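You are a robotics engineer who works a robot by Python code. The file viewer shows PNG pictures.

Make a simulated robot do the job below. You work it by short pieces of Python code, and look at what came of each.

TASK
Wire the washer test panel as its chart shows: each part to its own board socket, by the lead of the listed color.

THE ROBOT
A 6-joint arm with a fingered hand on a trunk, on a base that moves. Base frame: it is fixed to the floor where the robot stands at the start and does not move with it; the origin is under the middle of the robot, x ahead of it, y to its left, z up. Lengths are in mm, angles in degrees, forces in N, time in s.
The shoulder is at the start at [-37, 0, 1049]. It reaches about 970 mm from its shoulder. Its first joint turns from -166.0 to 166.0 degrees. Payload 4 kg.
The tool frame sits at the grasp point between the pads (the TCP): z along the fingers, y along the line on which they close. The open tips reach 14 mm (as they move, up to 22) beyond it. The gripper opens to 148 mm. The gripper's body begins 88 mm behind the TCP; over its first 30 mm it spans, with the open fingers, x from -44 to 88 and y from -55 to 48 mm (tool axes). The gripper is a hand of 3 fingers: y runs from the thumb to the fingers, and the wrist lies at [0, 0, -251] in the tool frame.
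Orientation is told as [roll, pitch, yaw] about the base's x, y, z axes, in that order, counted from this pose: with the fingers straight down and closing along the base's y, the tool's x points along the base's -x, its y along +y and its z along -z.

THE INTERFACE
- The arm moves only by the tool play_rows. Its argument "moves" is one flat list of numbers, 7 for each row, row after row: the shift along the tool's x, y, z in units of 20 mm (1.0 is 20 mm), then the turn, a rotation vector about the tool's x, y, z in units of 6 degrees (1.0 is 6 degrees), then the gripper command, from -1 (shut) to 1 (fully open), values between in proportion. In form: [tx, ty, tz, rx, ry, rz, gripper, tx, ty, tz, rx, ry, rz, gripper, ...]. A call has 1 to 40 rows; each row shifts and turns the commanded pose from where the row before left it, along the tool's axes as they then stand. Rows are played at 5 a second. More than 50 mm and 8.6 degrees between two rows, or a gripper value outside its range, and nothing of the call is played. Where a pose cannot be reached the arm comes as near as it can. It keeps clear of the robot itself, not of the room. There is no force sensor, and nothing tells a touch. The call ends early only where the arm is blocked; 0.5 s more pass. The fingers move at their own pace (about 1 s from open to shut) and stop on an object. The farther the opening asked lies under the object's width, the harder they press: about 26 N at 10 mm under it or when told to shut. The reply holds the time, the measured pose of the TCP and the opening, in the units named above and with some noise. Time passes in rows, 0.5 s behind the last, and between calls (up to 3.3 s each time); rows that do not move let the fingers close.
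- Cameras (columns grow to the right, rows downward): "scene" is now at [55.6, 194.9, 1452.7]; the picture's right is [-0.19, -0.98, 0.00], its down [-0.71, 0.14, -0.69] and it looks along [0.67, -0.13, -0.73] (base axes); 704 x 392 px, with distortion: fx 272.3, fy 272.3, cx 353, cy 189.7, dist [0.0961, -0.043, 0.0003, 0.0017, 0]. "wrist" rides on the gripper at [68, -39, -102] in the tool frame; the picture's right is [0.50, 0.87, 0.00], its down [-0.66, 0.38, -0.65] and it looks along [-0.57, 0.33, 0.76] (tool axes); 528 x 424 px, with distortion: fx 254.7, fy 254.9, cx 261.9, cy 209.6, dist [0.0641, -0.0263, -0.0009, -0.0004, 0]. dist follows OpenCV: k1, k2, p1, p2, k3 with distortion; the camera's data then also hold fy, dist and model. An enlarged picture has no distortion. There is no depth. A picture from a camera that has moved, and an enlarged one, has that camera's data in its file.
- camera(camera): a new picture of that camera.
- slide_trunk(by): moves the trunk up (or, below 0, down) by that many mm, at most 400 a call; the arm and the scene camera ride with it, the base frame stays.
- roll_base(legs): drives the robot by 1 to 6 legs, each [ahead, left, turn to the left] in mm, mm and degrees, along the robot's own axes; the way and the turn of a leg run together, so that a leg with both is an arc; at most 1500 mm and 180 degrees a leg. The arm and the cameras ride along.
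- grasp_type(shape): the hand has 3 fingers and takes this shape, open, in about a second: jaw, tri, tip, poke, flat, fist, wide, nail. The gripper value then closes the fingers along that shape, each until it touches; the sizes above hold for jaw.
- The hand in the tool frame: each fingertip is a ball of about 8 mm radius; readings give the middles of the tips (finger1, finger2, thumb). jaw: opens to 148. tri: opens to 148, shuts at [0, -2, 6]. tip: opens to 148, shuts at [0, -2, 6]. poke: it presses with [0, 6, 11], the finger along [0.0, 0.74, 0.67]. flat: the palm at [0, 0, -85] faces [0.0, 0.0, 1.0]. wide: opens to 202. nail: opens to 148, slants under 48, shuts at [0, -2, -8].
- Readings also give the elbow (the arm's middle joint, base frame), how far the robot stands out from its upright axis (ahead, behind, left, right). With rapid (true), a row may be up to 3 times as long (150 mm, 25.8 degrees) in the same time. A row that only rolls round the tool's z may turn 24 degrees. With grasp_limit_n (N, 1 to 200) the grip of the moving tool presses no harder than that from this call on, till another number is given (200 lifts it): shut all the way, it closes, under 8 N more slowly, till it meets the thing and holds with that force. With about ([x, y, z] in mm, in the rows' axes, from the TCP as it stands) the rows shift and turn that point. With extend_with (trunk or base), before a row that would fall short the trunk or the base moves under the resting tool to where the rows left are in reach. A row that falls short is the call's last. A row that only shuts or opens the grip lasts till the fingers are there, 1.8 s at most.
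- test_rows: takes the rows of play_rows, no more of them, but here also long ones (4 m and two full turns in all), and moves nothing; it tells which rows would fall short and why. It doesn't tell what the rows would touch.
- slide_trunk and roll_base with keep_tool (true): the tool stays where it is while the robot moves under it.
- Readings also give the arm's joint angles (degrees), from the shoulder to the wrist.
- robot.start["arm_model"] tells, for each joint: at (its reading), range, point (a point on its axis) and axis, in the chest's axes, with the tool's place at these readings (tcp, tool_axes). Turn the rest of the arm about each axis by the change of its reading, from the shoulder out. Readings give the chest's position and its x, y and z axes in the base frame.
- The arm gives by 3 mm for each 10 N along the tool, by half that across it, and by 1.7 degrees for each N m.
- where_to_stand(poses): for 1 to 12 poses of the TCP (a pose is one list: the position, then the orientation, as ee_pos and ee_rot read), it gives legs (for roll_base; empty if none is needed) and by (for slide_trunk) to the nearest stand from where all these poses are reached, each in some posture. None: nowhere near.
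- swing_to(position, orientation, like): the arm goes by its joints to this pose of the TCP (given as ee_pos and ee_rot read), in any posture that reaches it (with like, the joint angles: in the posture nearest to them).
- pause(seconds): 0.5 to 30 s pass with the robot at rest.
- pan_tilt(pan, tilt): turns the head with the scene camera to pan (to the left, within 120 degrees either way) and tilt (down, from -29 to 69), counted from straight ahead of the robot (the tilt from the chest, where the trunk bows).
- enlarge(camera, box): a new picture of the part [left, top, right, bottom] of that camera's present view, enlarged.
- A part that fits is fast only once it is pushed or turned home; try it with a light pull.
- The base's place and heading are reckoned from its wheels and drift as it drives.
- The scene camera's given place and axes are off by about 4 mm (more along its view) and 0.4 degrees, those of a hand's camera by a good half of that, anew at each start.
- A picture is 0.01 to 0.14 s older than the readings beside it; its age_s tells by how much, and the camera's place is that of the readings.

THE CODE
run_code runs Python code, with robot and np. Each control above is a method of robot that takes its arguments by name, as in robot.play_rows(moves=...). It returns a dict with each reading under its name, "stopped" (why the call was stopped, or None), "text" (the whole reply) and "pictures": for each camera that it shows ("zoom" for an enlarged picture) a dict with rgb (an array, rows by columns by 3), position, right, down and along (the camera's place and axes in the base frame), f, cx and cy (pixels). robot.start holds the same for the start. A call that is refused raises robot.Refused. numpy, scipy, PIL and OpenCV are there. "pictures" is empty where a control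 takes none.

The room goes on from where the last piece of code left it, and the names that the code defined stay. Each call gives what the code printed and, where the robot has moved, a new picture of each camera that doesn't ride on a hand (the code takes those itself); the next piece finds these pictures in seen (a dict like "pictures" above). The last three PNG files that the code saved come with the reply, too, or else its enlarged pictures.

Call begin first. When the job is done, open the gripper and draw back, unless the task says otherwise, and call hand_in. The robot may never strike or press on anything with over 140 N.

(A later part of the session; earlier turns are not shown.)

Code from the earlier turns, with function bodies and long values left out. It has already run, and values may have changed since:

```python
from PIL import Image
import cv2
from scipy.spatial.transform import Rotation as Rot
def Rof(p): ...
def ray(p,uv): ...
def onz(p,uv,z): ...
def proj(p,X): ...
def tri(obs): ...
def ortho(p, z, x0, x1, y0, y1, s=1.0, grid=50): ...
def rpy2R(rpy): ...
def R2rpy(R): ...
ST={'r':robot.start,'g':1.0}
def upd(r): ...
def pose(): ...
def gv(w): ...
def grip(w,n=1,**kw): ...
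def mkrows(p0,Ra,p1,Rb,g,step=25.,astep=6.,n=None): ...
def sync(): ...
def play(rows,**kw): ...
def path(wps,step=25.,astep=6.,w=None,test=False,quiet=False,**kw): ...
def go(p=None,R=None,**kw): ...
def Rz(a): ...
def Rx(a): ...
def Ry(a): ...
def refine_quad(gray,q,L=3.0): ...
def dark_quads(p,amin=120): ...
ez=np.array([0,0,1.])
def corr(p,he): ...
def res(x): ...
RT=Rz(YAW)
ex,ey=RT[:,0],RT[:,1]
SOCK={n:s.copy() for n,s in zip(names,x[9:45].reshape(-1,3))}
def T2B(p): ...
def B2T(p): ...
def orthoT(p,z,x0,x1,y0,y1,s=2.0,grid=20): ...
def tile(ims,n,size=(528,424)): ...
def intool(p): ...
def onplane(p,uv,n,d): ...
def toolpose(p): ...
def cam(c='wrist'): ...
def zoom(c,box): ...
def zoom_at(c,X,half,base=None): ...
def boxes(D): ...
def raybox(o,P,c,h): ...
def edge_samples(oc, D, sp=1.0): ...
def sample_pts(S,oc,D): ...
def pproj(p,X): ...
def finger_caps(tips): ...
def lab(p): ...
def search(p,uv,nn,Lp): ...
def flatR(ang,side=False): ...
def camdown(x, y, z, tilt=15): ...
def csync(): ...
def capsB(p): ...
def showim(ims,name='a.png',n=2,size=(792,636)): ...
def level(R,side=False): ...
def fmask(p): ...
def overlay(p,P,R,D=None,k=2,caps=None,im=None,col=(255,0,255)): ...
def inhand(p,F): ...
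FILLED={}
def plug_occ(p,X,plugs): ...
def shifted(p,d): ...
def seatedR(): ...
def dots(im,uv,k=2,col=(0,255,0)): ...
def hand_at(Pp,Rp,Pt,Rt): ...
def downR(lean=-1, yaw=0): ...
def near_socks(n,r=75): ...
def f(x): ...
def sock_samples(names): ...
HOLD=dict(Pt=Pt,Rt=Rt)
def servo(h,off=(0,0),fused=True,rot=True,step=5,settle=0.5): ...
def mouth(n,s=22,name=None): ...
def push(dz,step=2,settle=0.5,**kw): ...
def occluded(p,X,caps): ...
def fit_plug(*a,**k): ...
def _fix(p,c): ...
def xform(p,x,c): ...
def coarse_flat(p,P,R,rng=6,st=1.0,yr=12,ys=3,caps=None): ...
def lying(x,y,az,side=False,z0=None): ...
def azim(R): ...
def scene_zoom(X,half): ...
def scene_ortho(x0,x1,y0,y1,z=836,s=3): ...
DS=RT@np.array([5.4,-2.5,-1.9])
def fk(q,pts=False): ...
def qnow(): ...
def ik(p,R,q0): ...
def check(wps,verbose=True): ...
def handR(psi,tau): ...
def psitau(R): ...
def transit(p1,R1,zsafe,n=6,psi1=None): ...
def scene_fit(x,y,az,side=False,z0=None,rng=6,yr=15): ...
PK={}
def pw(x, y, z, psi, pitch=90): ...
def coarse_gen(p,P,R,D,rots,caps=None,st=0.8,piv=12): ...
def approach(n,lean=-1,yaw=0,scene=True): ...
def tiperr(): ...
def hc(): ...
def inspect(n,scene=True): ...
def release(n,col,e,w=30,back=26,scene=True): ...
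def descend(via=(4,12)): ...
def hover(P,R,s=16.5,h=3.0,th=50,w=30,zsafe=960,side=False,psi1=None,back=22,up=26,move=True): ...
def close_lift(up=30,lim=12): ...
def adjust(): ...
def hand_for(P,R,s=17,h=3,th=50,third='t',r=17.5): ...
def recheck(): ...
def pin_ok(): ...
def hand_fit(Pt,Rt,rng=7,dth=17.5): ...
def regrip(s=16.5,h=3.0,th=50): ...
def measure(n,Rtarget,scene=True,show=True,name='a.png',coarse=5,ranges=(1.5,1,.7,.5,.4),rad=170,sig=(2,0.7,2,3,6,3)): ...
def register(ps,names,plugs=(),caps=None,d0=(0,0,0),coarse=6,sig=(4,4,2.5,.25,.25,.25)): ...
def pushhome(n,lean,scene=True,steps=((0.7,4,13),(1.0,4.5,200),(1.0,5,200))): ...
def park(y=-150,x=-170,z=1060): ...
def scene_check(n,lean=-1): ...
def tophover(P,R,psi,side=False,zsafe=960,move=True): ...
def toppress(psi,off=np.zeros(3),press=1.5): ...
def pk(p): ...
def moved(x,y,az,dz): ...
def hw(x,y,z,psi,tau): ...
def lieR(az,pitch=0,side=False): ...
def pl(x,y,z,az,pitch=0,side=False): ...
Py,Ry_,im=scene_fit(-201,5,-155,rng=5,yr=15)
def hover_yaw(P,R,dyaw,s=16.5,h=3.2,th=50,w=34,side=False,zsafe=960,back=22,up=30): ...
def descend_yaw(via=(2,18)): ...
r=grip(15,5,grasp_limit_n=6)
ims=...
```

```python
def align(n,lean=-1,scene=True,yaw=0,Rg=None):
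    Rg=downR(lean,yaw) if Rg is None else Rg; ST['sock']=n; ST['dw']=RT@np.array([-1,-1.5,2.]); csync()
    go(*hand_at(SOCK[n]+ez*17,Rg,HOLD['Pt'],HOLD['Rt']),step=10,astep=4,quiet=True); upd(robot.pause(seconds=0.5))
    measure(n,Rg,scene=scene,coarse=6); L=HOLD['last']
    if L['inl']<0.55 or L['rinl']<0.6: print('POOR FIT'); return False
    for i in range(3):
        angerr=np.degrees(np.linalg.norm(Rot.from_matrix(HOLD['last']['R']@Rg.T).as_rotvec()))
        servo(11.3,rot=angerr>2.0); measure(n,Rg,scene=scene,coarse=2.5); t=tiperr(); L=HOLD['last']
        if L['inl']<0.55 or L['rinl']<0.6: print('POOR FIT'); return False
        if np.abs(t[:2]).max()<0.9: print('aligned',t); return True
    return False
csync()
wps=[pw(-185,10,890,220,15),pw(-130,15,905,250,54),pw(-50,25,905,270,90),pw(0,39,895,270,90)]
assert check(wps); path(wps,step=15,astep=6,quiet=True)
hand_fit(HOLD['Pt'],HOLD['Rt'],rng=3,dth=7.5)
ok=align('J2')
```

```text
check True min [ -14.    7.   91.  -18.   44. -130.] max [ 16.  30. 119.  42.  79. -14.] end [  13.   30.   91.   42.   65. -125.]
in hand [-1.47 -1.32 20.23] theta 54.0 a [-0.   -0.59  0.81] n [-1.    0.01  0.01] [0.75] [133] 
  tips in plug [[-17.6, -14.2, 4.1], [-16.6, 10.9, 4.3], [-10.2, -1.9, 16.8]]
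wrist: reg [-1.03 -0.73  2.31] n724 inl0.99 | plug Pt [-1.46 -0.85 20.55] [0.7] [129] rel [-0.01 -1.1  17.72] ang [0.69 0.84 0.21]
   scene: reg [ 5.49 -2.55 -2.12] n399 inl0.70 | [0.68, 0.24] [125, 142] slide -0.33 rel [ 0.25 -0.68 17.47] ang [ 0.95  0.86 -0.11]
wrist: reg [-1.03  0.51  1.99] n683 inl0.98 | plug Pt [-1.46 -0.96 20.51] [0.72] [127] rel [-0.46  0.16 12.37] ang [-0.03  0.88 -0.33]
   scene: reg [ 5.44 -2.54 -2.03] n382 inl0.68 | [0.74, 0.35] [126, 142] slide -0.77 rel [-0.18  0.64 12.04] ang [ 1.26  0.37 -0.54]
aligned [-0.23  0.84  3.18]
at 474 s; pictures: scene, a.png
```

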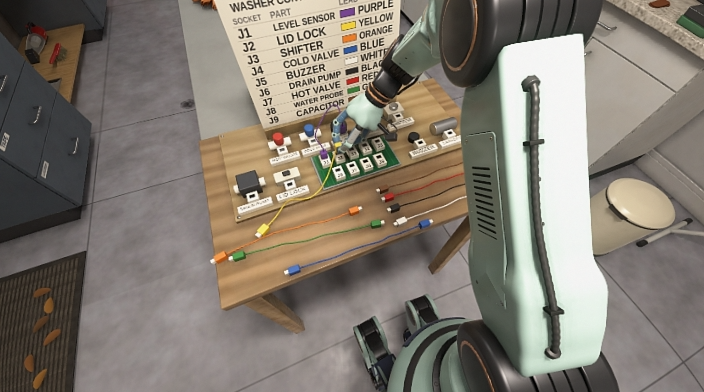

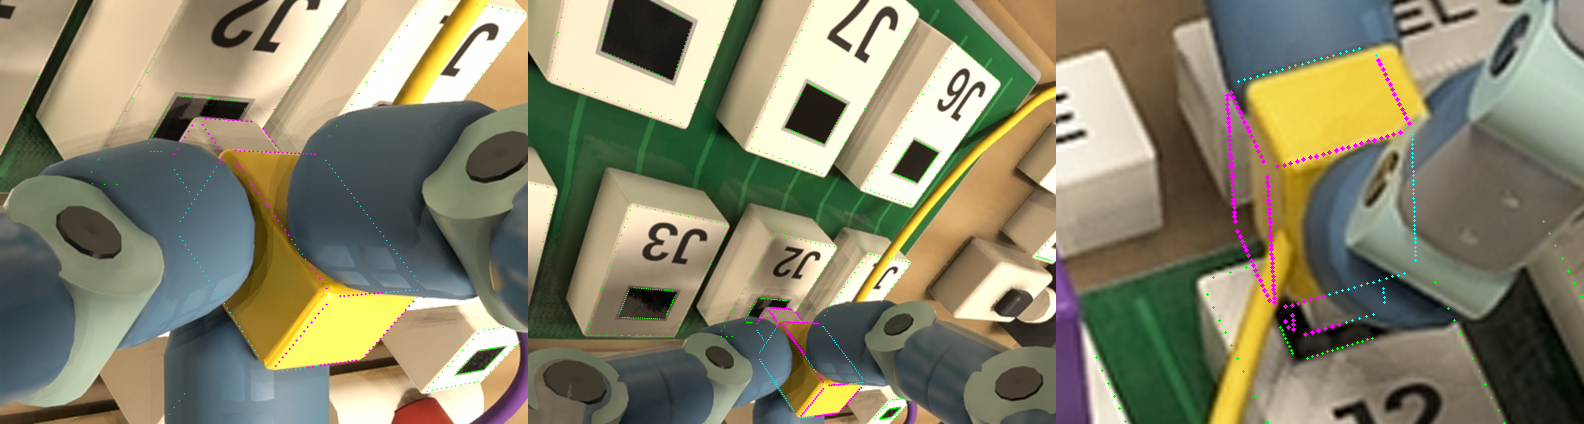

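```python
import inspect as _insp
def measure(n,Rtarget,scene=True,show=True,name='a.png',coarse=5,ranges=(1.5,1,.7,.5,.4),rad=170,sig=(2,0.7,2,3,6,3)):
    c=SOCK[n]; b=cam(); Pt,Rt=HOLD['Pt'],HOLD['Rt']; ST['sock']=n
    ctr=b['tp']+b['tR']@(Pt-Rt[:,0]*4)
    zz=zoom_at('wrist',ctr,58,b); zw=zoom('wrist',[130,0,400,217]); caps=capsB(zz)
    ps=[zw,zz]; ns=near_socks(n,rad)
    uv=proj(b,[SOCK[m] for m in ns]); dep=np.array([(SOCK[m]-b['position'])@b['along'] for m in ns])
    if ((uv[:,0]>395)&(uv[:,0]<520)&(uv[:,1]>5)&(uv[:,1]<190)&(dep>20)).any(): ps.append(zoom('wrist',[300,10,528,193]))
    if ((uv[:,0]<135)&(uv[:,0]>8)&(uv[:,1]>5)&(uv[:,1]<190)&(dep>20)).any(): ps.append(zoom('wrist',[0,10,228,193]))
    F=fit_plug([zz],zz['tp']+zz['tR']@Pt,zz['tR']@Rt,sig=sig,ranges=ranges,caps=[caps])
    xw,iw=register(ps,ns,plugs=[(F['P'],F['R'])],caps=caps,coarse=coarse,d0=ST.get('dw',np.zeros(3)))
    ST['dw']=xw[:3].copy()
    z2=xform(zz,xw,c); zw2=xform(zw,xw,c); Pt1,Rt1=inhand(zz,F); P1,R1=z2['tp']+z2['tR']@Pt1,z2['tR']@Rt1; caps2=capsB(z2)
    ang=lambda R:np.degrees(Rot.from_matrix(R@Rtarget.T).as_rotvec())@RT
    print(f"wrist: reg {xw[:3]@RT} n{iw['n']} inl{iw['inl']:.2f} | plug Pt {Pt1} {F['inl']} {F['n']} rel {(P1-c)@RT} ang {ang(R1)}")
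    ims=[overlay(z2,P1,R1,caps=caps2),dots(overlay(zw2,P1,R1,caps=caps2),pproj(zw2,iw['X'][iw['ok'][0]]))]
    dots(ims[0],pproj(z2,iw['X'][iw['ok'][1]]))
    P2,R2=P1,R1; sinl=None
    if scene:
        zs=zoom_at('scene',c+[0,0,15],58)
        xs,i_s=register([zs],near_socks(n,100),plugs=[(P1-DS,R1)],caps=[(a-DS,b_-DS,r) for a,b_,r in caps2],d0=DS,coarse=3,sig=(3,3,0.5,.05,.05,.05))
        zs2=xform(zs,xs,c); vr=(z2['position']-P1)/np.linalg.norm(z2['position']-P1); best=None
        for d in (-1.5,0,1.5,3.0):
            zd=shifted(z2,vr*d)
            F2=fit_plug([zd,zs2],P1+vr*d,R1,sig=(2,2,2,2,2,2),ranges=(1.2,.8,.6,.5),caps=[capsB(zd),caps2],slide=[1.,1e-3],wts=[1,0.8])
            if best is None or F2['inl'][1]>best['inl'][1]+0.01: best=F2
        F2=best; P2,R2=F2['P'],F2['R']; sinl=F2['inl'][1]
        print(f"   scene: reg {xs[:3]@RT} n{i_s['n']} inl{i_s['inl']:.2f} | {F2['inl']} {F2['n']} toward cam {(P2-P1)@vr:.2f} rel {(P2-c)@RT} ang {ang(R2)}")
        im=dots(overlay(zs2,P2,R2,caps=caps2,k=4),pproj(zs2,i_s['X'][i_s['ok'][0]]),k=4); u=(pproj(zs2,(P2+[0,0,6])[None])[0]*4).astype(int)
        def crop(im): 
            im=cv2.copyMakeBorder(im,300,300,300,300,cv2.BORDER_CONSTANT); return im[u[1]+300-212:u[1]+300+212,u[0]+300-264:u[0]+300+264]
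        ims+=[crop(im)]
    if show: showim(ims,name,n=3,size=(528,424))
    HOLD['Pt'],HOLD['Rt']=Pt1,Rt1
    HOLD['last']=dict(P=P2,R=R2,Pw=P1,Rw=R1,z=z2,raw=zz,n=n,Rtarget=Rtarget,ims=ims,inl=F['inl'][0],rinl=iw['inl'],sinl=sinl)
    return P2,R2
import time; t=time.time(); measure('J2',downR(),coarse=2); print(tiperr(),time.time()-t)
```

```text
wrist: reg [-1.03  0.51  1.99] n683 inl0.98 | plug Pt [-1.42 -0.98 20.47] [0.76] [127] rel [-0.5   0.12 12.39] ang [ 0.15  0.81 -0.3 ]
   scene: reg [ 5.45 -2.54 -2.03] n381 inl0.68 | [0.75, 0.5] [131, 127] toward cam 1.99 rel [-1.43 -1.3  13.43] ang [1.57 0.15 0.31]
[-1.45 -1.05  4.57] 12.34286904335022
at 474 s; pictures: a.png
```

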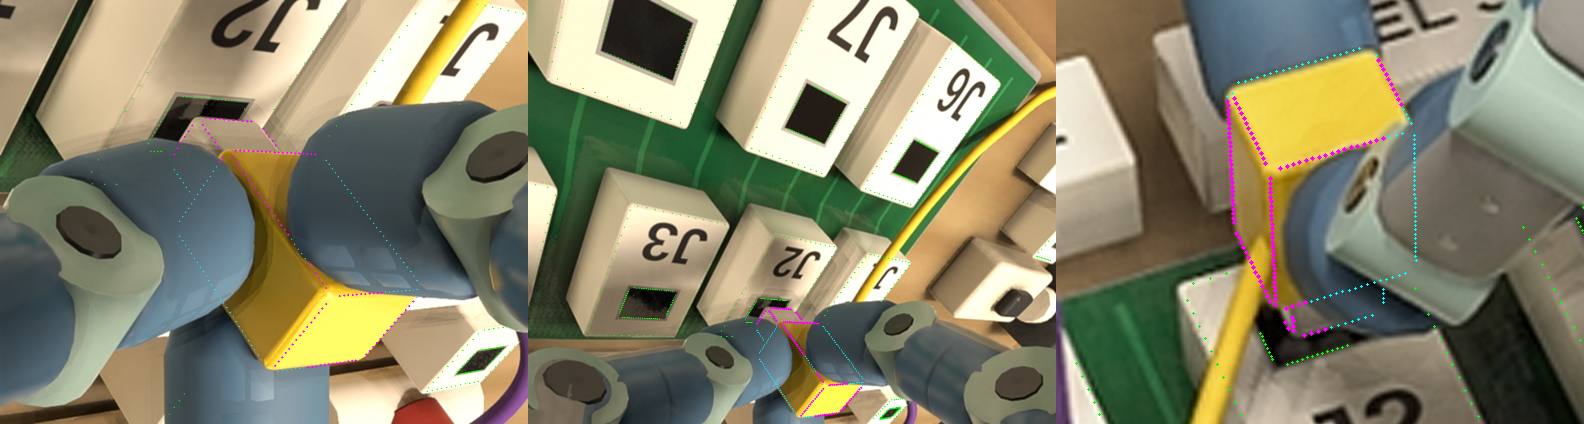

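```python
servo(10.5,rot=False); measure('J2',downR(),coarse=2,show=False); print(tiperr())
servo(6.0,rot=False,step=2); measure('J2',downR(),coarse=2); hc(); print(tiperr())
```

```text
wrist: reg [-1.55 -0.3   2.41] n649 inl0.97 | plug Pt [-1.8  -0.69 20.78] [0.8] [112] rel [1.56 2.06 9.31] ang [ 2.22 -0.84 -0.59]
   scene: reg [ 5.49 -2.52 -2.11] n372 inl0.69 | [0.75, 0.53] [133, 125] toward cam 2.52 rel [ 0.27  0.17 10.37] ang [ 1.78 -0.5   0.17]
[0.34 0.45 1.52]
wrist: reg [-1.75 -0.34  2.52] n660 inl0.95 | plug Pt [-1.66 -0.4  20.42] [0.79] [108] rel [1.26 1.06 6.06] ang [ 5.5  -1.4  -0.25]
   scene: reg [ 5.6  -2.49 -2.1 ] n358 inl0.68 | [0.77, 0.46] [112, 116] toward cam 2.07 rel [ 0.24 -0.48  7.01] ang [ 4.96 -1.17 -0.13]
   hand-cmd [ 0.16 -0.6   0.66] tips [[11.9, 5.1, 4.1], [-12.4, 5.1, 4.3], [-0.5, -7.9, 1.7]]
[ 0.42  0.29 -1.82]
at 477 s; pictures: scene, a.png
```

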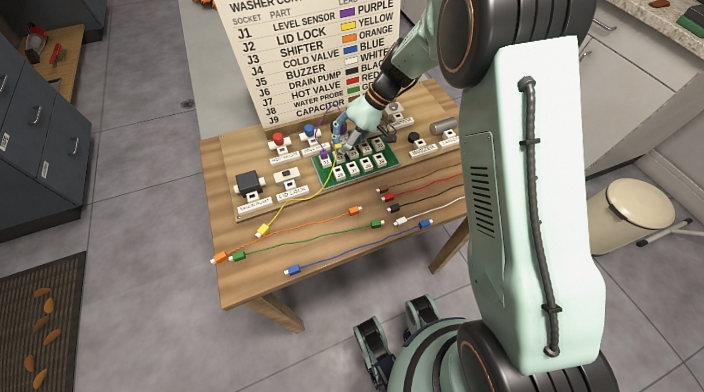

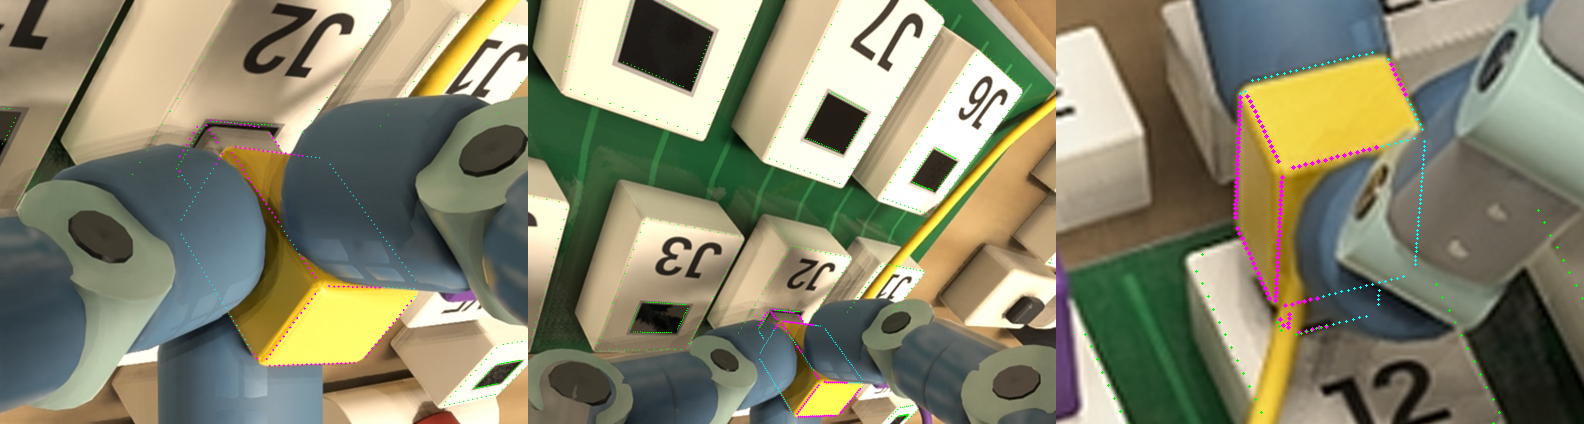

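```python
ST['g']=-1.0
e=pushhome('J2',-1,steps=((1.5,4,13),(1.2,4.5,200),(1.0,5.5,200)))
print('pull test')
go(ST['cp']+e,None,step=3,quiet=True)
for i in range(3):
    push(-1.8); measure('J2',downR(),coarse=2); e=hc()
```

```text
wrist: reg [-0.55  0.1   0.88] n656 inl0.95 | plug Pt [-1.31 -0.21 20.19] [0.79] [108] rel [1.22 1.51 4.2 ] ang [ 5.18 -0.23  0.71]
   scene: reg [ 5.64 -2.6  -2.2 ] n346 inl0.73 | [0.79, 0.48] [106, 115] toward cam 2.00 rel [0.27 0.04 5.15] ang [ 4.94 -0.2   0.58]
   hand-cmd [ 0.47 -1.68  2.5 ] tips [[11.9, 5.1, 4.1], [-12.4, 5.1, 4.3], [-0.5, -7.9, 1.7]]
wrist: reg [-1.42 -0.66  1.18] n604 inl0.99 | plug Pt [-1.26  0.68 20.15] [0.89] [80] rel [1.14 1.85 0.73] ang [5.04 0.65 1.15]
   scene: reg [ 5.64 -2.54 -2.17] n332 inl0.74 | [0.88, 0.45] [88, 117] toward cam 2.26 rel [0.18 0.06 1.75] ang [4.62 0.13 1.13]
   hand-cmd [ 0.42 -3.25  2.97] tips [[12.0, 3.8, 3.5], [-11.4, 3.5, 3.6], [-0.7, -6.6, 1.4]]
wrist: reg [-1.23 -1.34  3.29] n610 inl0.98 | plug Pt [-1.26  1.23 19.52] [0.93] [70] rel [ 0.99  2.16 -0.84] ang [3.   0.26 1.35]
   scene: reg [ 5.69 -2.56 -2.25] n313 inl0.85 | [0.9, 0.44] [77, 122] toward cam 2.23 rel [-0.09  0.46  0.13] ang [2.57 0.07 0.86]
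   hand-cmd [ 0.21 -3.99  6.07] tips [[12.0, 3.8, 3.5], [-11.4, 5.0, 4.3], [-0.2, -4.5, 0.0]]
pull test
wrist: reg [-2.01 -0.32  2.09] n617 inl0.98 | plug Pt [-1.45  0.5  20.47] [0.73] [83] rel [ 1.    1.85 -0.72] ang [ 3.45 -0.04  0.88]
   scene: reg [ 5.66 -2.57 -2.23] n321 inl0.79 | [0.86, 0.45] [72, 119] toward cam 1.86 rel [0.17 0.42 0.14] ang [2.95 0.14 0.26]
   hand-cmd [-0.08 -0.27 -0.47] tips [[12.0, 3.8, 3.5], [-11.4, 4.1, 3.6], [0.4, -5.5, 0.5]]
wrist: reg [-1.32 -1.07  1.94] n612 inl0.98 | plug Pt [-1.5  -0.04 20.95] [0.73] [66] rel [ 0.95  1.92 -0.72] ang [ 3.6   0.68 -0.21]
   scene: reg [ 5.61 -2.57 -2.24] n327 inl0.78 | [0.71, 0.49] [63, 115] toward cam 2.00 rel [0.02 0.4  0.19] ang [ 2.79 -0.04  0.46]
   hand-cmd [-0.18 -0.01 -1.53] tips [[11.8, 2.2, 4.3], [-11.9, 3.3, 3.6], [0.4, -5.5, 0.5]]
wrist: reg [-1.19  0.52  0.75] n609 inl0.99 | plug Pt [-1.36 -0.72 20.48] [0.73] [82] rel [ 0.77  1.09 -0.1 ] ang [ 3.07  0.65 -0.46]
   scene: reg [ 5.58 -2.57 -2.2 ] n334 inl0.74 | [0.83, 0.45] [70, 116] toward cam 0.92 rel [0.44 0.25 0.23] ang [ 2.6   0.44 -0.18]
   hand-cmd [-0.2  -0.01 -2.69] tips [[11.8, 2.2, 4.3], [-11.9, 3.3, 3.6], [-0.2, -6.3, 0.9]]
at 485 s; pictures: scene, a.png
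```

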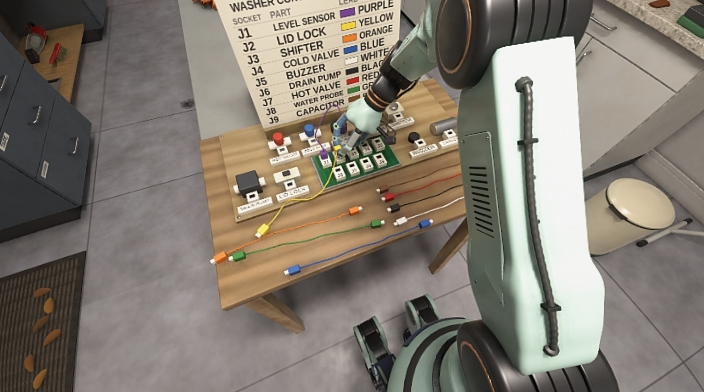

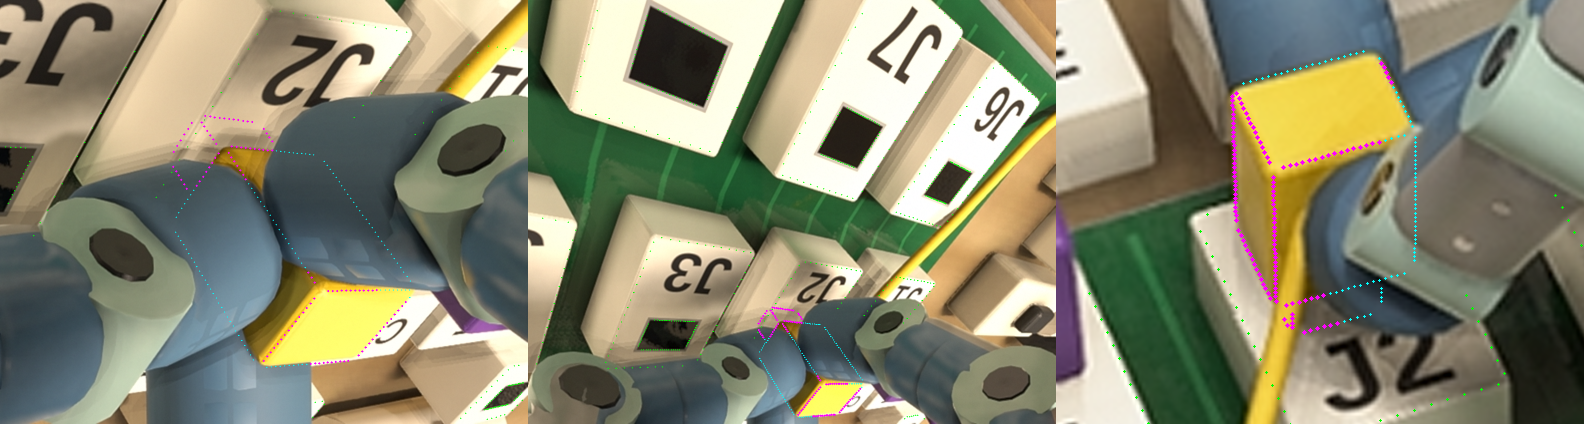

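```python
go(ST['cp']+e,None,step=3,quiet=True)
go(ST['cp']+ey*4.5-ez*8,None,step=2,quiet=True); upd(robot.pause(seconds=0.5))
measure('J2',downR(),coarse=2,show=False); e=hc()
def release(n,col,e,w=30,back=26,lean=-1):
    go(ST['cp']+e*0.9,None,step=3,quiet=True)
    r=grip(w,5); go(ST['cp']-ST['cR'][:,2]*back,None,step=6,quiet=True); upd(robot.pause(seconds=0.5)); FILLED[n]=col; ST['sock']=None
    return [zoom_at('wrist',SOCK[n]+ez*10,70)]
ims=release('J2','yellow',e)
go(ST['cp']-ey*40+ez*30,None,step=12,quiet=True); ims.append(cam()); ims.append(scene_check('J2')); showim(ims,n=3,size=(528,424))
Image.fromarray(scene_ortho(-240,20,0,430,s=3)).save('b.png')
```

```text
wrist: reg [-1.4  -1.21  1.1 ] n603 inl0.98 | plug Pt [-1.32  0.52 19.67] [0.69] [74] rel [ 0.87  1.7  -0.85] ang [ 1.59  0.24 -0.02]
   scene: reg [ 5.69 -2.53 -2.28] n316 inl0.84 | [0.85, 0.43] [75, 113] toward cam 1.49 rel [ 0.22  0.6  -0.09] ang [ 1.43 -0.11  0.06]
   hand-cmd [ 0.04 -4.43  5.84] tips [[12.7, 4.3, 4.1], [-11.0, 3.6, 3.8], [-1.0, -5.3, -0.7]]
seated J2 [-0.17  0.53 -0.01] ang [ 0.8  -0.85  0.46] [0.69]
at 493 s; pictures: scene, a.png, b.png
```

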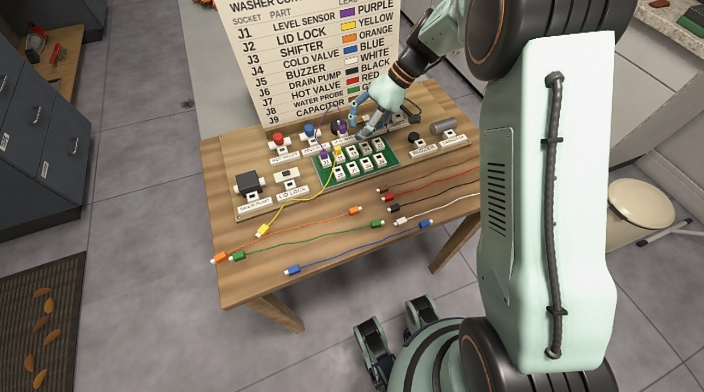

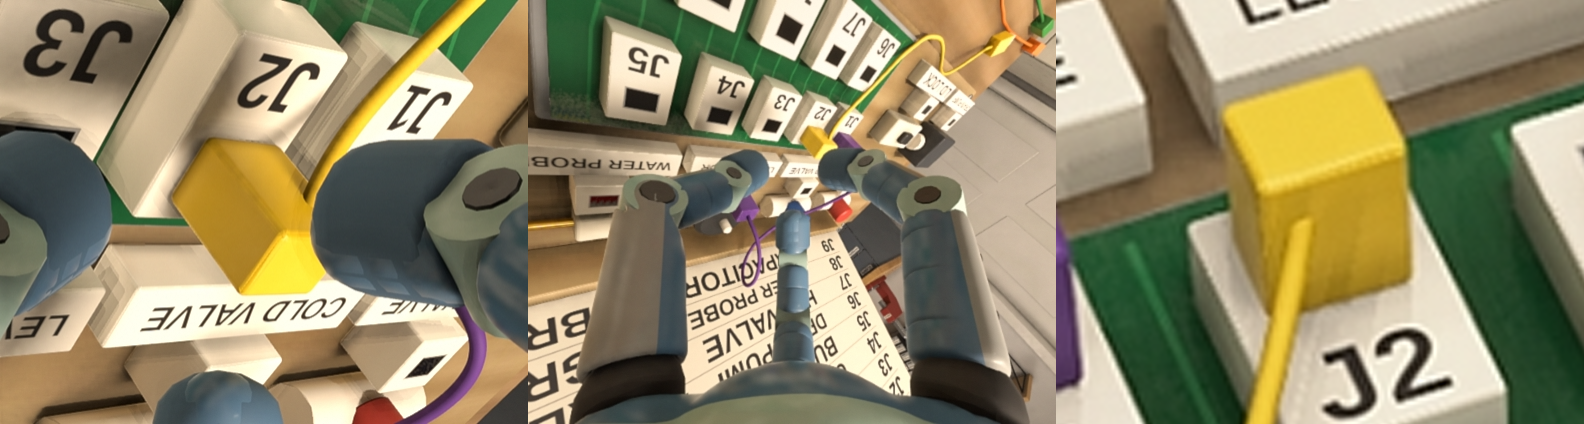

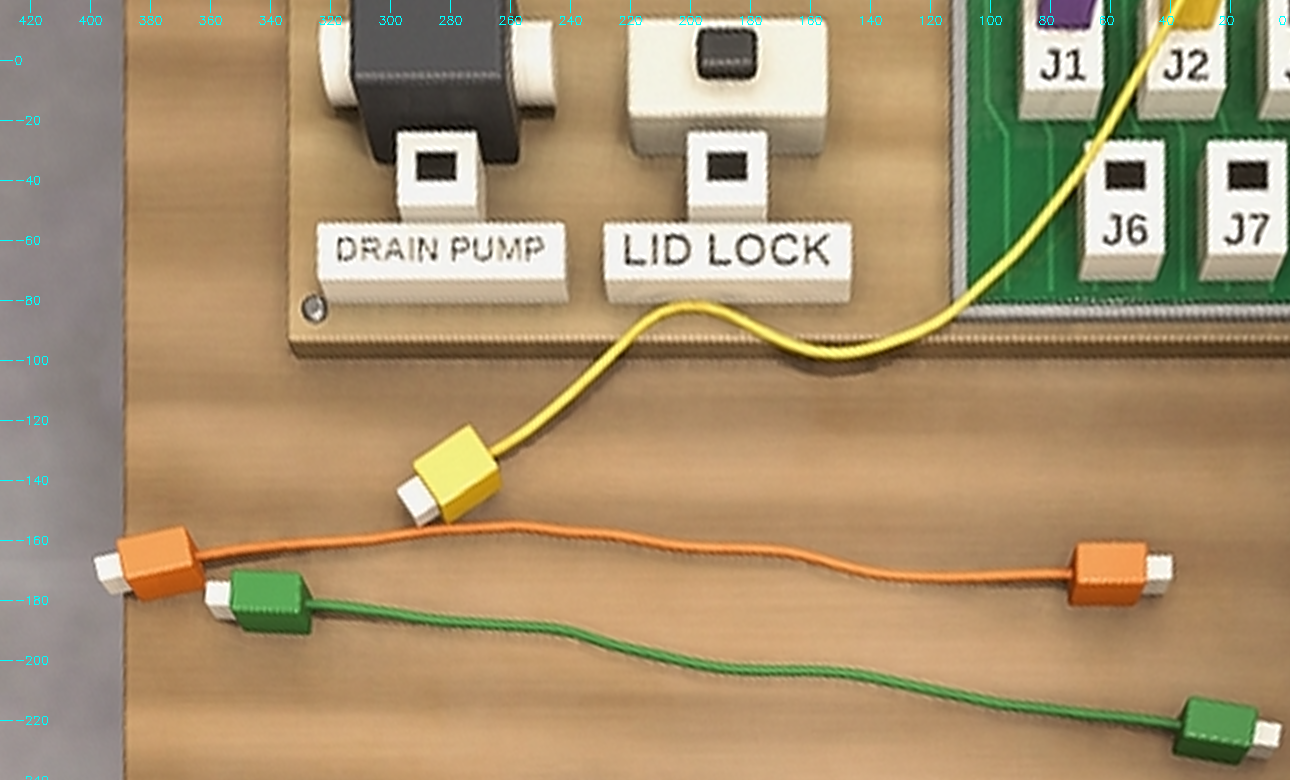

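```python
def pick_to_pin(x,y,az,side=False,s=16.5,h=3.2,th=50,w=28,zsafe=975,via=(2,16),scene=True,psi1=None,up=28):
    ims=[]
    if scene: P,R,im=scene_fit(x,y,az,side=side,rng=5,yr=12); ims=[im]
    else: P,R=lying(x,y,az,side)
    ims+=hover(P,R,s=s,h=h,th=th,w=w,zsafe=zsafe,side=side,psi1=psi1,up=up)
    if not PK['ok']: print('HOVER FIT POOR'); return False,ims
    i2=descend(via=via)
    if not pin_ok() and PK['inl']>0.65 and PK['pin'][2]-h<2.6: i2=adjust()
    return pin_ok(),ims[-1:]+i2
ok,ims=pick_to_pin(-171,48,-90)
if ok:
    grip(14,5,grasp_limit_n=6); p0=ST['cp'].copy()
    path([(p0+ez*6,None),(p0+ez*6-ey*38-ex*15,None),(p0+ez*0.3-ey*38-ex*15,None)],step=5,quiet=True)
    grip(28,4); go(ST['cp']+ez*40+ey*10,None,step=10,quiet=True); park()
    Image.fromarray(scene_ortho(-280,-60,-60,430,s=3)).save('b.png')
showim(ims,size=(528,424))
```

```text
scene fit [-169.18   48.26  830.53] -90.4 [0.91]
hover fit [-169.89   49.74  828.61] -90.7 [0.95] [120] vs prior [-0.7   1.48 -1.92] tips [[18.6, 10.9, 6.1], [-18.8, 11.2, 5.7], [0.5, -22.5, 5.9]]
pinch point in plug (a,n,up) [-17.31  -0.05   2.49] [0.95] tips [[18.6, 10.9, 6.1], [-18.8, 11.2, 5.7], [0.5, -22.5, 5.9]]
at 513 s; pictures: scene, b.png, a.png
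```

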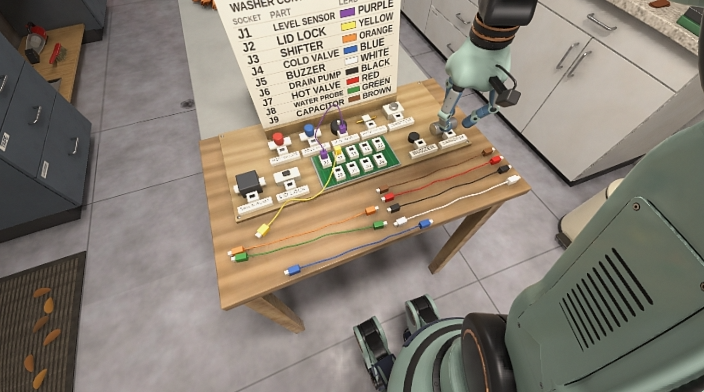

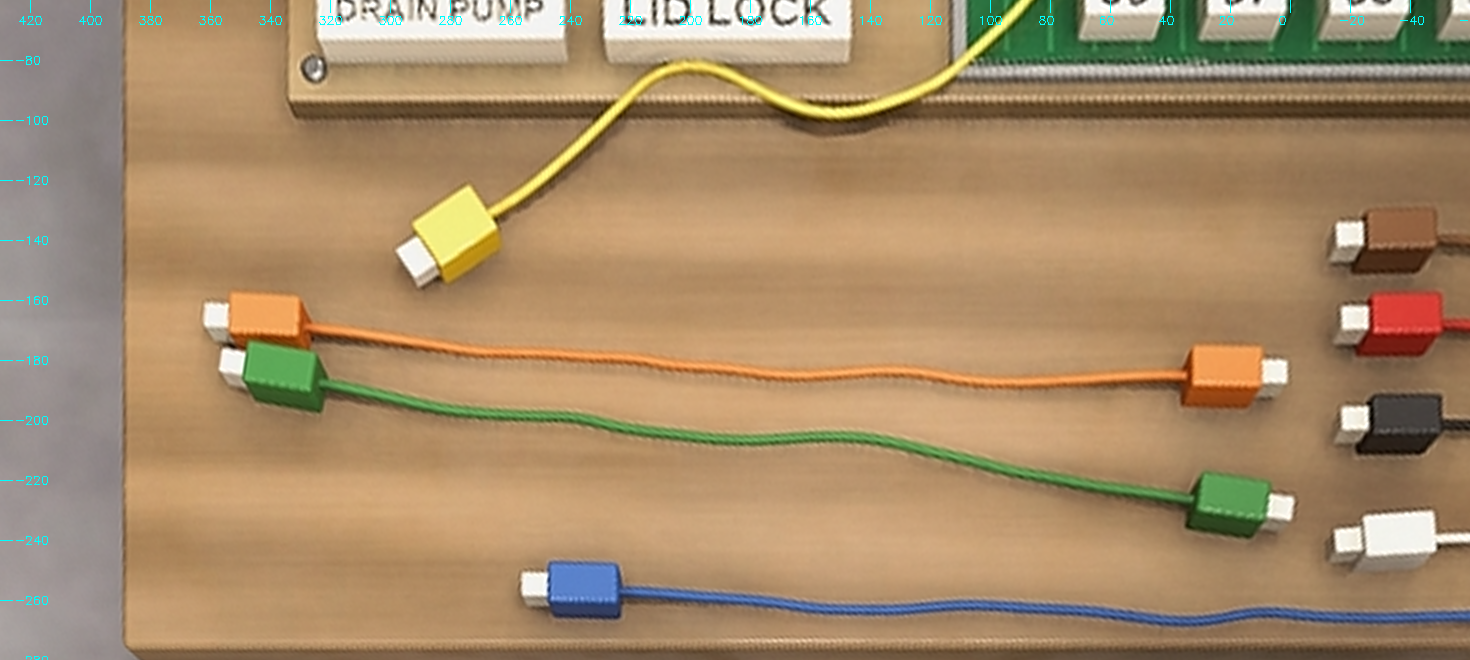

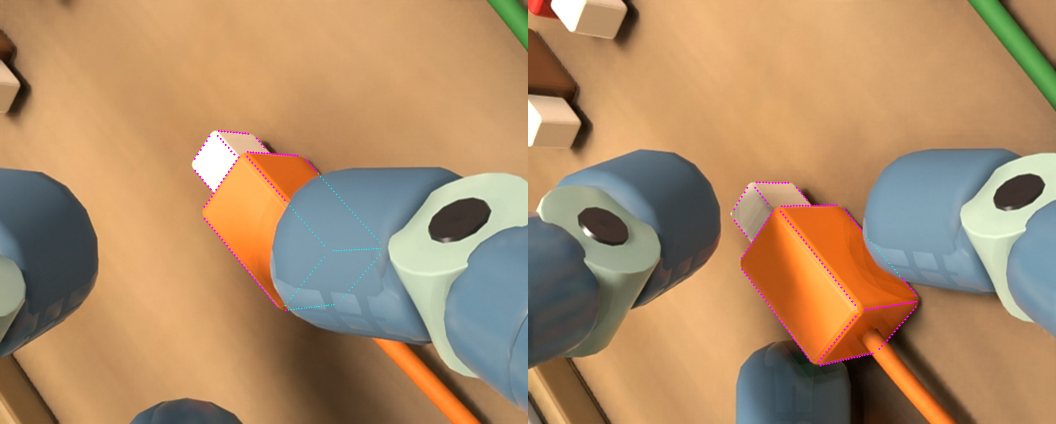

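```python
Py,Ry_,im=scene_fit(-142,286,125,side=True,rng=5,yr=12)
ims=hover_yaw(Py,Ry_,-22,s=13,h=5.0,th=28,w=38,side=True,zsafe=1000,back=18,up=34)
if PK['ok']:
    ims=ims[1:]+descend_yaw()
    if PK['pin'][2]<6.6:
        for i in range(2): grip(20,4,grasp_limit_n=6); grip(32,3)
        ims+=recheck(); print('plug az',azim(ST['cR']@PK['Rt']),'hand',psitau(ST['cR']))
showim(ims,n=3,size=(528,424))
```

```text
scene fit [-141.24  288.32  828.85] 123.4 [0.68]
hover fit [-143.57  291.56  827.72] 124.2 [0.71] [228] vs prior [-2.33  3.24 -1.12] tips [[23.5, 13.0, 6.2], [-24.0, 14.3, 6.1], [-0.4, -27.3, 6.0]]
pinch point in plug (a,n,up) [-13.19   1.3    5.42] [0.89] tips [[23.0, 13.5, 5.5], [-24.0, 14.3, 6.1], [-0.4, -27.3, 6.0]]
pinch point in plug (a,n,up) [-15.1    0.09   5.13] [0.89] tips [[20.8, 11.2, 5.8], [-21.1, 11.7, 5.8], [0.2, -24.0, 6.3]]
plug az 121.88846454304046 hand (np.float64(-257.7781517165467), np.float64(-28.0))
at 528 s; pictures: scene, a.png
```

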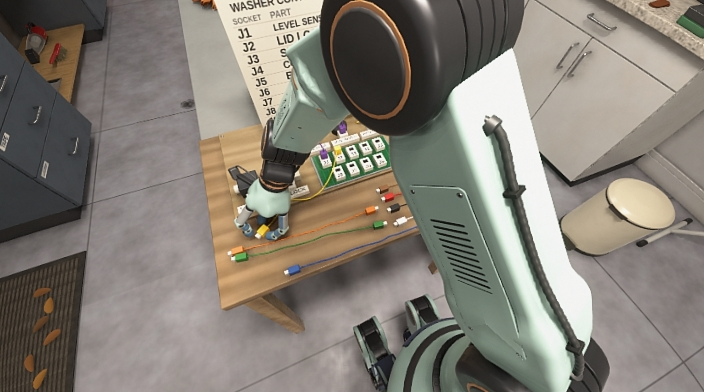

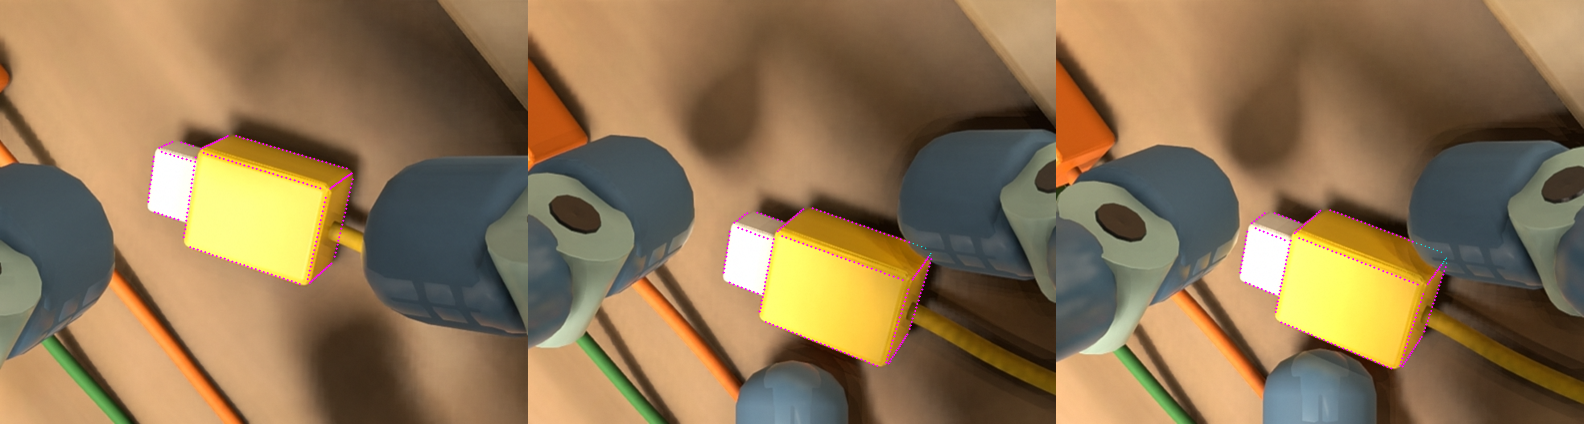

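```python
grip(18,5,grasp_limit_n=6); p0=ST['cp'].copy()
path([(p0+ez*3,None),(p0+ez*3-ex*16-ey*6,None),(p0+ez*0.3-ex*16-ey*6,None)],step=4,quiet=True)
grip(34,4); ims=recheck(); P=ST['cp']+ST['cR']@PK['Pt']; print('plug',B2T(P),azim(ST['cR']@PK['Rt']))
go(ST['cp']+ez*8,None,quiet=True); PK['Pt']=PK['Pt']-ST['cR'].T@ez*8
ims+=regrip(s=17,h=12,th=52)
ims+=regrip(s=17,h=4.4,th=52)
showim(ims,n=3,size=(528,424))
```

```text
pinch point in plug (a,n,up) [-15.9    0.48   4.78] [0.87] tips [[22.2, 12.7, 5.8], [-21.7, 12.4, 6.1], [-0.3, -25.0, 6.4]]
plug [-161.39  287.84  828.25] 126.8857454747699
pinch point in plug (a,n,up) [-16.38   0.12  12.89] [0.83] tips [[22.2, 12.7, 5.8], [-21.7, 12.4, 6.1], [-0.3, -25.0, 6.4]]
pinch point in plug (a,n,up) [-18.49   0.84   8.16] [0.79] tips [[21.2, 8.2, 6.0], [-21.7, 12.4, 6.1], [-0.3, -25.0, 6.4]]
at 538 s; pictures: scene, a.png
```

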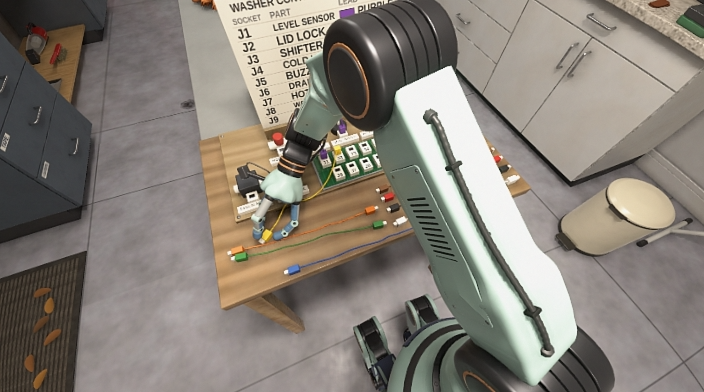

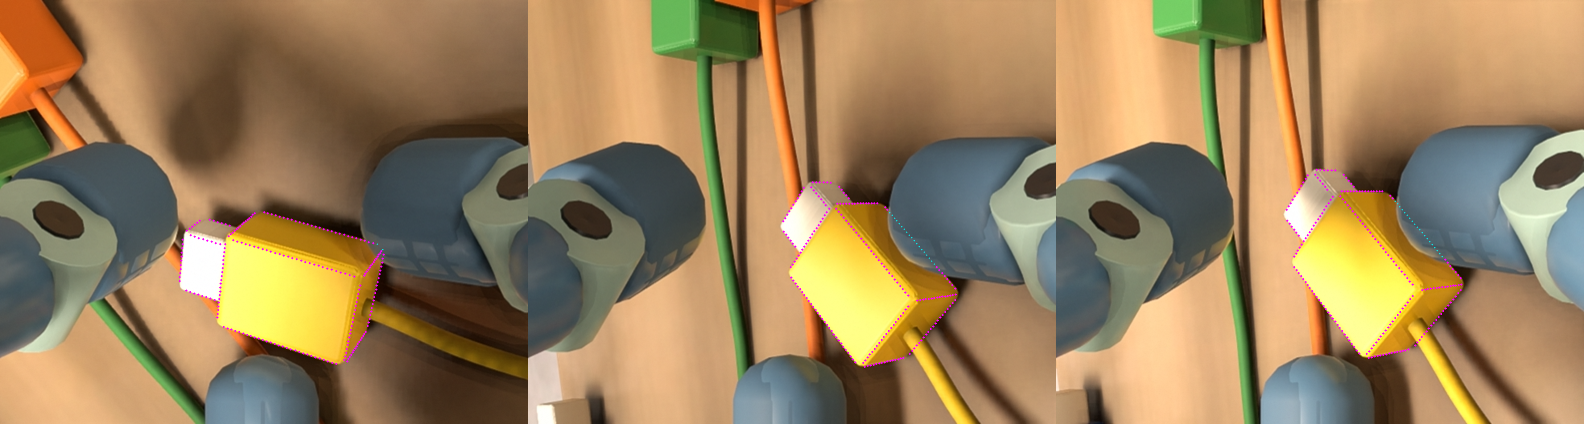

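```python
go(ST['cp']+ez*10,None,quiet=True); upd(robot.pause(seconds=.5)); PK['Pt']=PK['Pt']-ST['cR'].T@ez*6; recheck()
regrip(s=17,h=12,th=41)
ims=regrip(s=17,h=4.6,th=41)
if not pin_ok() and PK['pin'][2]<6.5: ims=adjust()
def wideR(): a=-ez; n=-ex; return np.stack([a,n,np.cross(a,n)],1)
print(wideR()-lieR(180,90,True))
Pt_,Rt_=PK['Pt'],PK['Rt']; check([hand_at(T2B([-130,250,900]),lieR(150,40,True),Pt_,Rt_),hand_at(T2B([-90,200,900]),lieR(180,60,True),Pt_,Rt_),hand_at(SOCK['LID']+ez*30,wideR(),Pt_,Rt_),hand_at(SOCK['LID'],wideR(),Pt_,Rt_)])
showim(ims,n=1)
```

```text
pinch point in plug (a,n,up) [-18.02   0.53  13.77] [0.82] tips [[21.5, 18.2, 6.3], [-21.7, 12.4, 6.1], [-0.3, -25.0, 6.4]]
pinch point in plug (a,n,up) [-16.35  -0.92  12.16] [0.82] tips [[22.3, 13.6, 6.2], [-21.7, 12.4, 6.1], [-0.3, -25.0, 6.4]]
pinch point in plug (a,n,up) [-17.47  -0.09   4.61] [0.77] tips [[21.6, 12.5, 5.6], [-21.7, 12.4, 6.1], [-0.3, -25.0, 6.4]]
[[ 0.  0.  0.]
 [ 0.  0.  0.]
 [ 0. -0. -0.]]
check True min [ -35.   11.  101. -127.   25.   47.] max [-20.  29. 134.  31.  56. 158.] end [ -35.   21.  134. -127.   41.  158.]
at 542 s; pictures: scene, a.png
```

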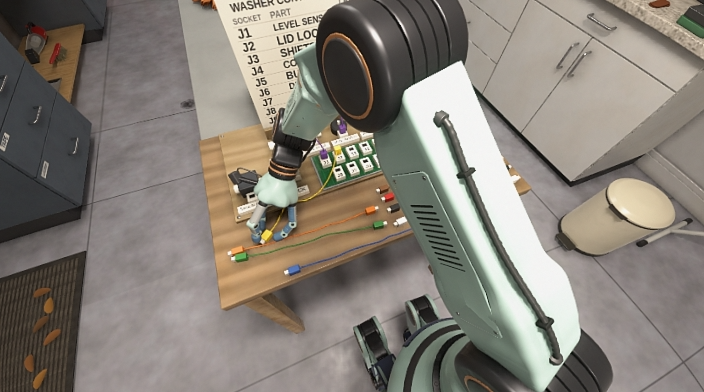

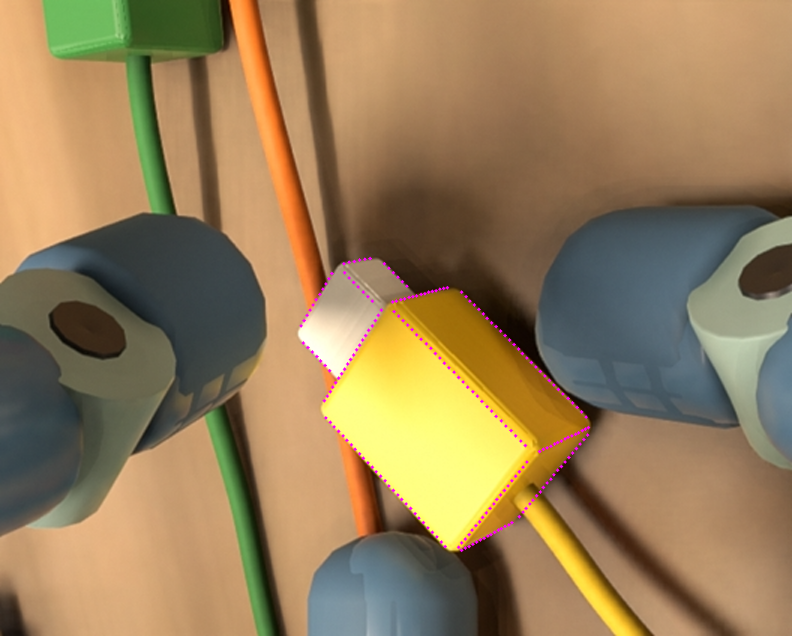

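```python
grip(25,3,grasp_limit_n=12); go(ST['cp']-ez*1.0,None,quiet=True); print(ST['r']['fingertips'])
grip(18,4); r=grip(12,4); print(r['gripper_width'],r['fingertips'])
go(ST['cp']+ez*35,None,step=8,quiet=True); upd(robot.pause(seconds=0.5))
ims=hand_fit(PK['Pt']+np.array([0,-2.,0.]),PK['Rt'],dth=25); showim(ims,n=1)
```

```text
[[18.6, 9.9, 6.4], [-17.9, 9.4, 4.7], [0.0, -20.3, 5.7]]
20.5 [[14.3, 4.2, 3.5], [-15.3, 3.6, 4.0], [-0.4, -8.8, 1.5]]
in hand [-1.51 -6.35 18.5 ] theta 41.5 a [-0.01 -0.75  0.66] n [ 0.   -0.66 -0.75] [0.76] [129] 
  tips in plug [[-18.0, 4.3, 15.6], [-18.1, 4.7, -12.9], [-9.9, 14.3, 1.4]]
at 548 s; pictures: scene, a.png
```

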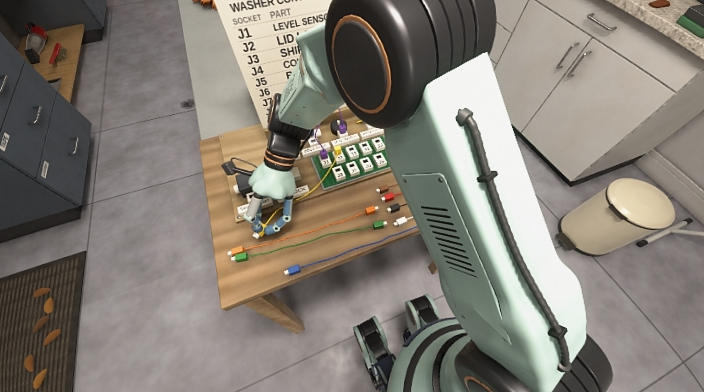

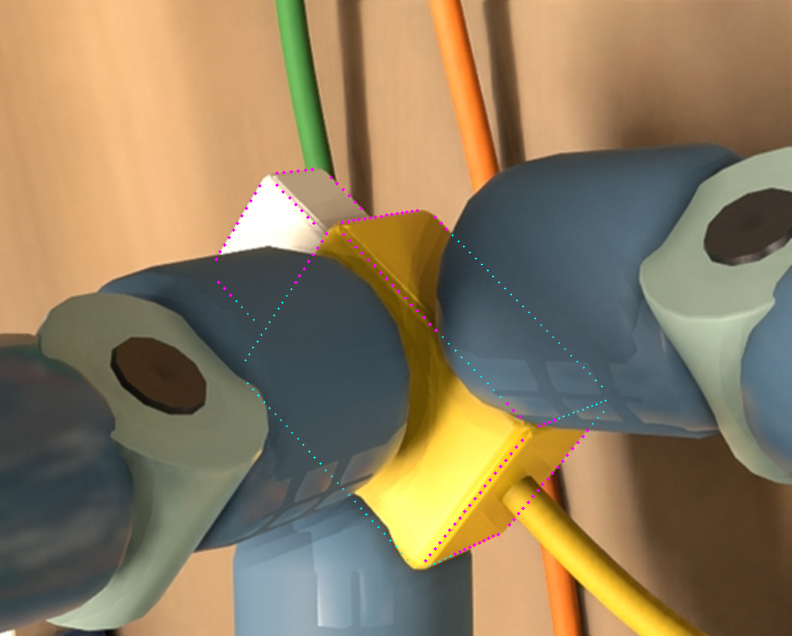

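```python
_meas=measure
def measure(n,Rtarget,scene=True,**k):
    P,R=_meas(n,Rtarget,scene=scene,**k); L=HOLD['last']
    if not scene:
        vr=L['z']['position']-P; vr/=np.linalg.norm(vr); d=np.clip(HOLD.get('bias',1.6)-1.4*(HOLD['Pt'][0]+1.4),0,3.5); L['P']=P+vr*d
        print('   corrected rel',(L['P']-SOCK[n])@RT,'d',round(d,2))
    return L['P'],R
HOLD['bias']=2.05
csync()
def pg(x,y,z,az,pitch): return hand_at(T2B([x,y,z]),lieR(az,pitch,True),HOLD['Pt'],HOLD['Rt'])
wps=[pg(-135,265,895,145,25),pg(-95,215,900,180,55),pg(-60,190,900,180,90)]
assert check(wps); path(wps,step=15,astep=4,quiet=True)
hand_fit(HOLD['Pt'],HOLD['Rt'],rng=3,dth=7.5)
ok=align('LID',Rg=wideR(),scene=False); print(ST['r']['joint angles'])
```

```text
check True min [ -35.   11.   97. -124.   24.   46.] max [-20.  28. 135.  31.  61. 150.] end [ -35.   13.  135. -124.   35.  150.]
in hand [-1.54 -6.27 18.38] theta 43.3 a [-0.01 -0.73  0.69] n [ 0.   -0.69 -0.73] [0.8] [127] 
  tips in plug [[-18.2, 4.5, 15.8], [-18.1, 4.0, -12.9], [-9.7, 14.2, 1.6]]
wrist: reg [ 0.78 -4.25  1.41] n208 inl0.75 | plug Pt [-1.39 -6.37 18.39] [0.78] [130] rel [ 1.37 -4.59 17.25] ang [ 0.23  0.21 -0.2 ]
   corrected rel [-0.24 -3.62 18.06] d 2.04
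wrist: reg [-0.38 -3.56  2.56] n108 inl0.76 | plug Pt [-1.37 -6.22 18.48] [0.77] [131] rel [ 1.01 -0.57 11.02] ang [ 1.16  0.28 -0.78]
   corrected rel [-0.57  0.4  11.82] d 2.01
aligned [-0.61  0.58  2.96]
[-32.3, 17.9, 0.0, 132.9, -129.4, 34.7, 154.3]
at 557 s; pictures: scene, a.png
```

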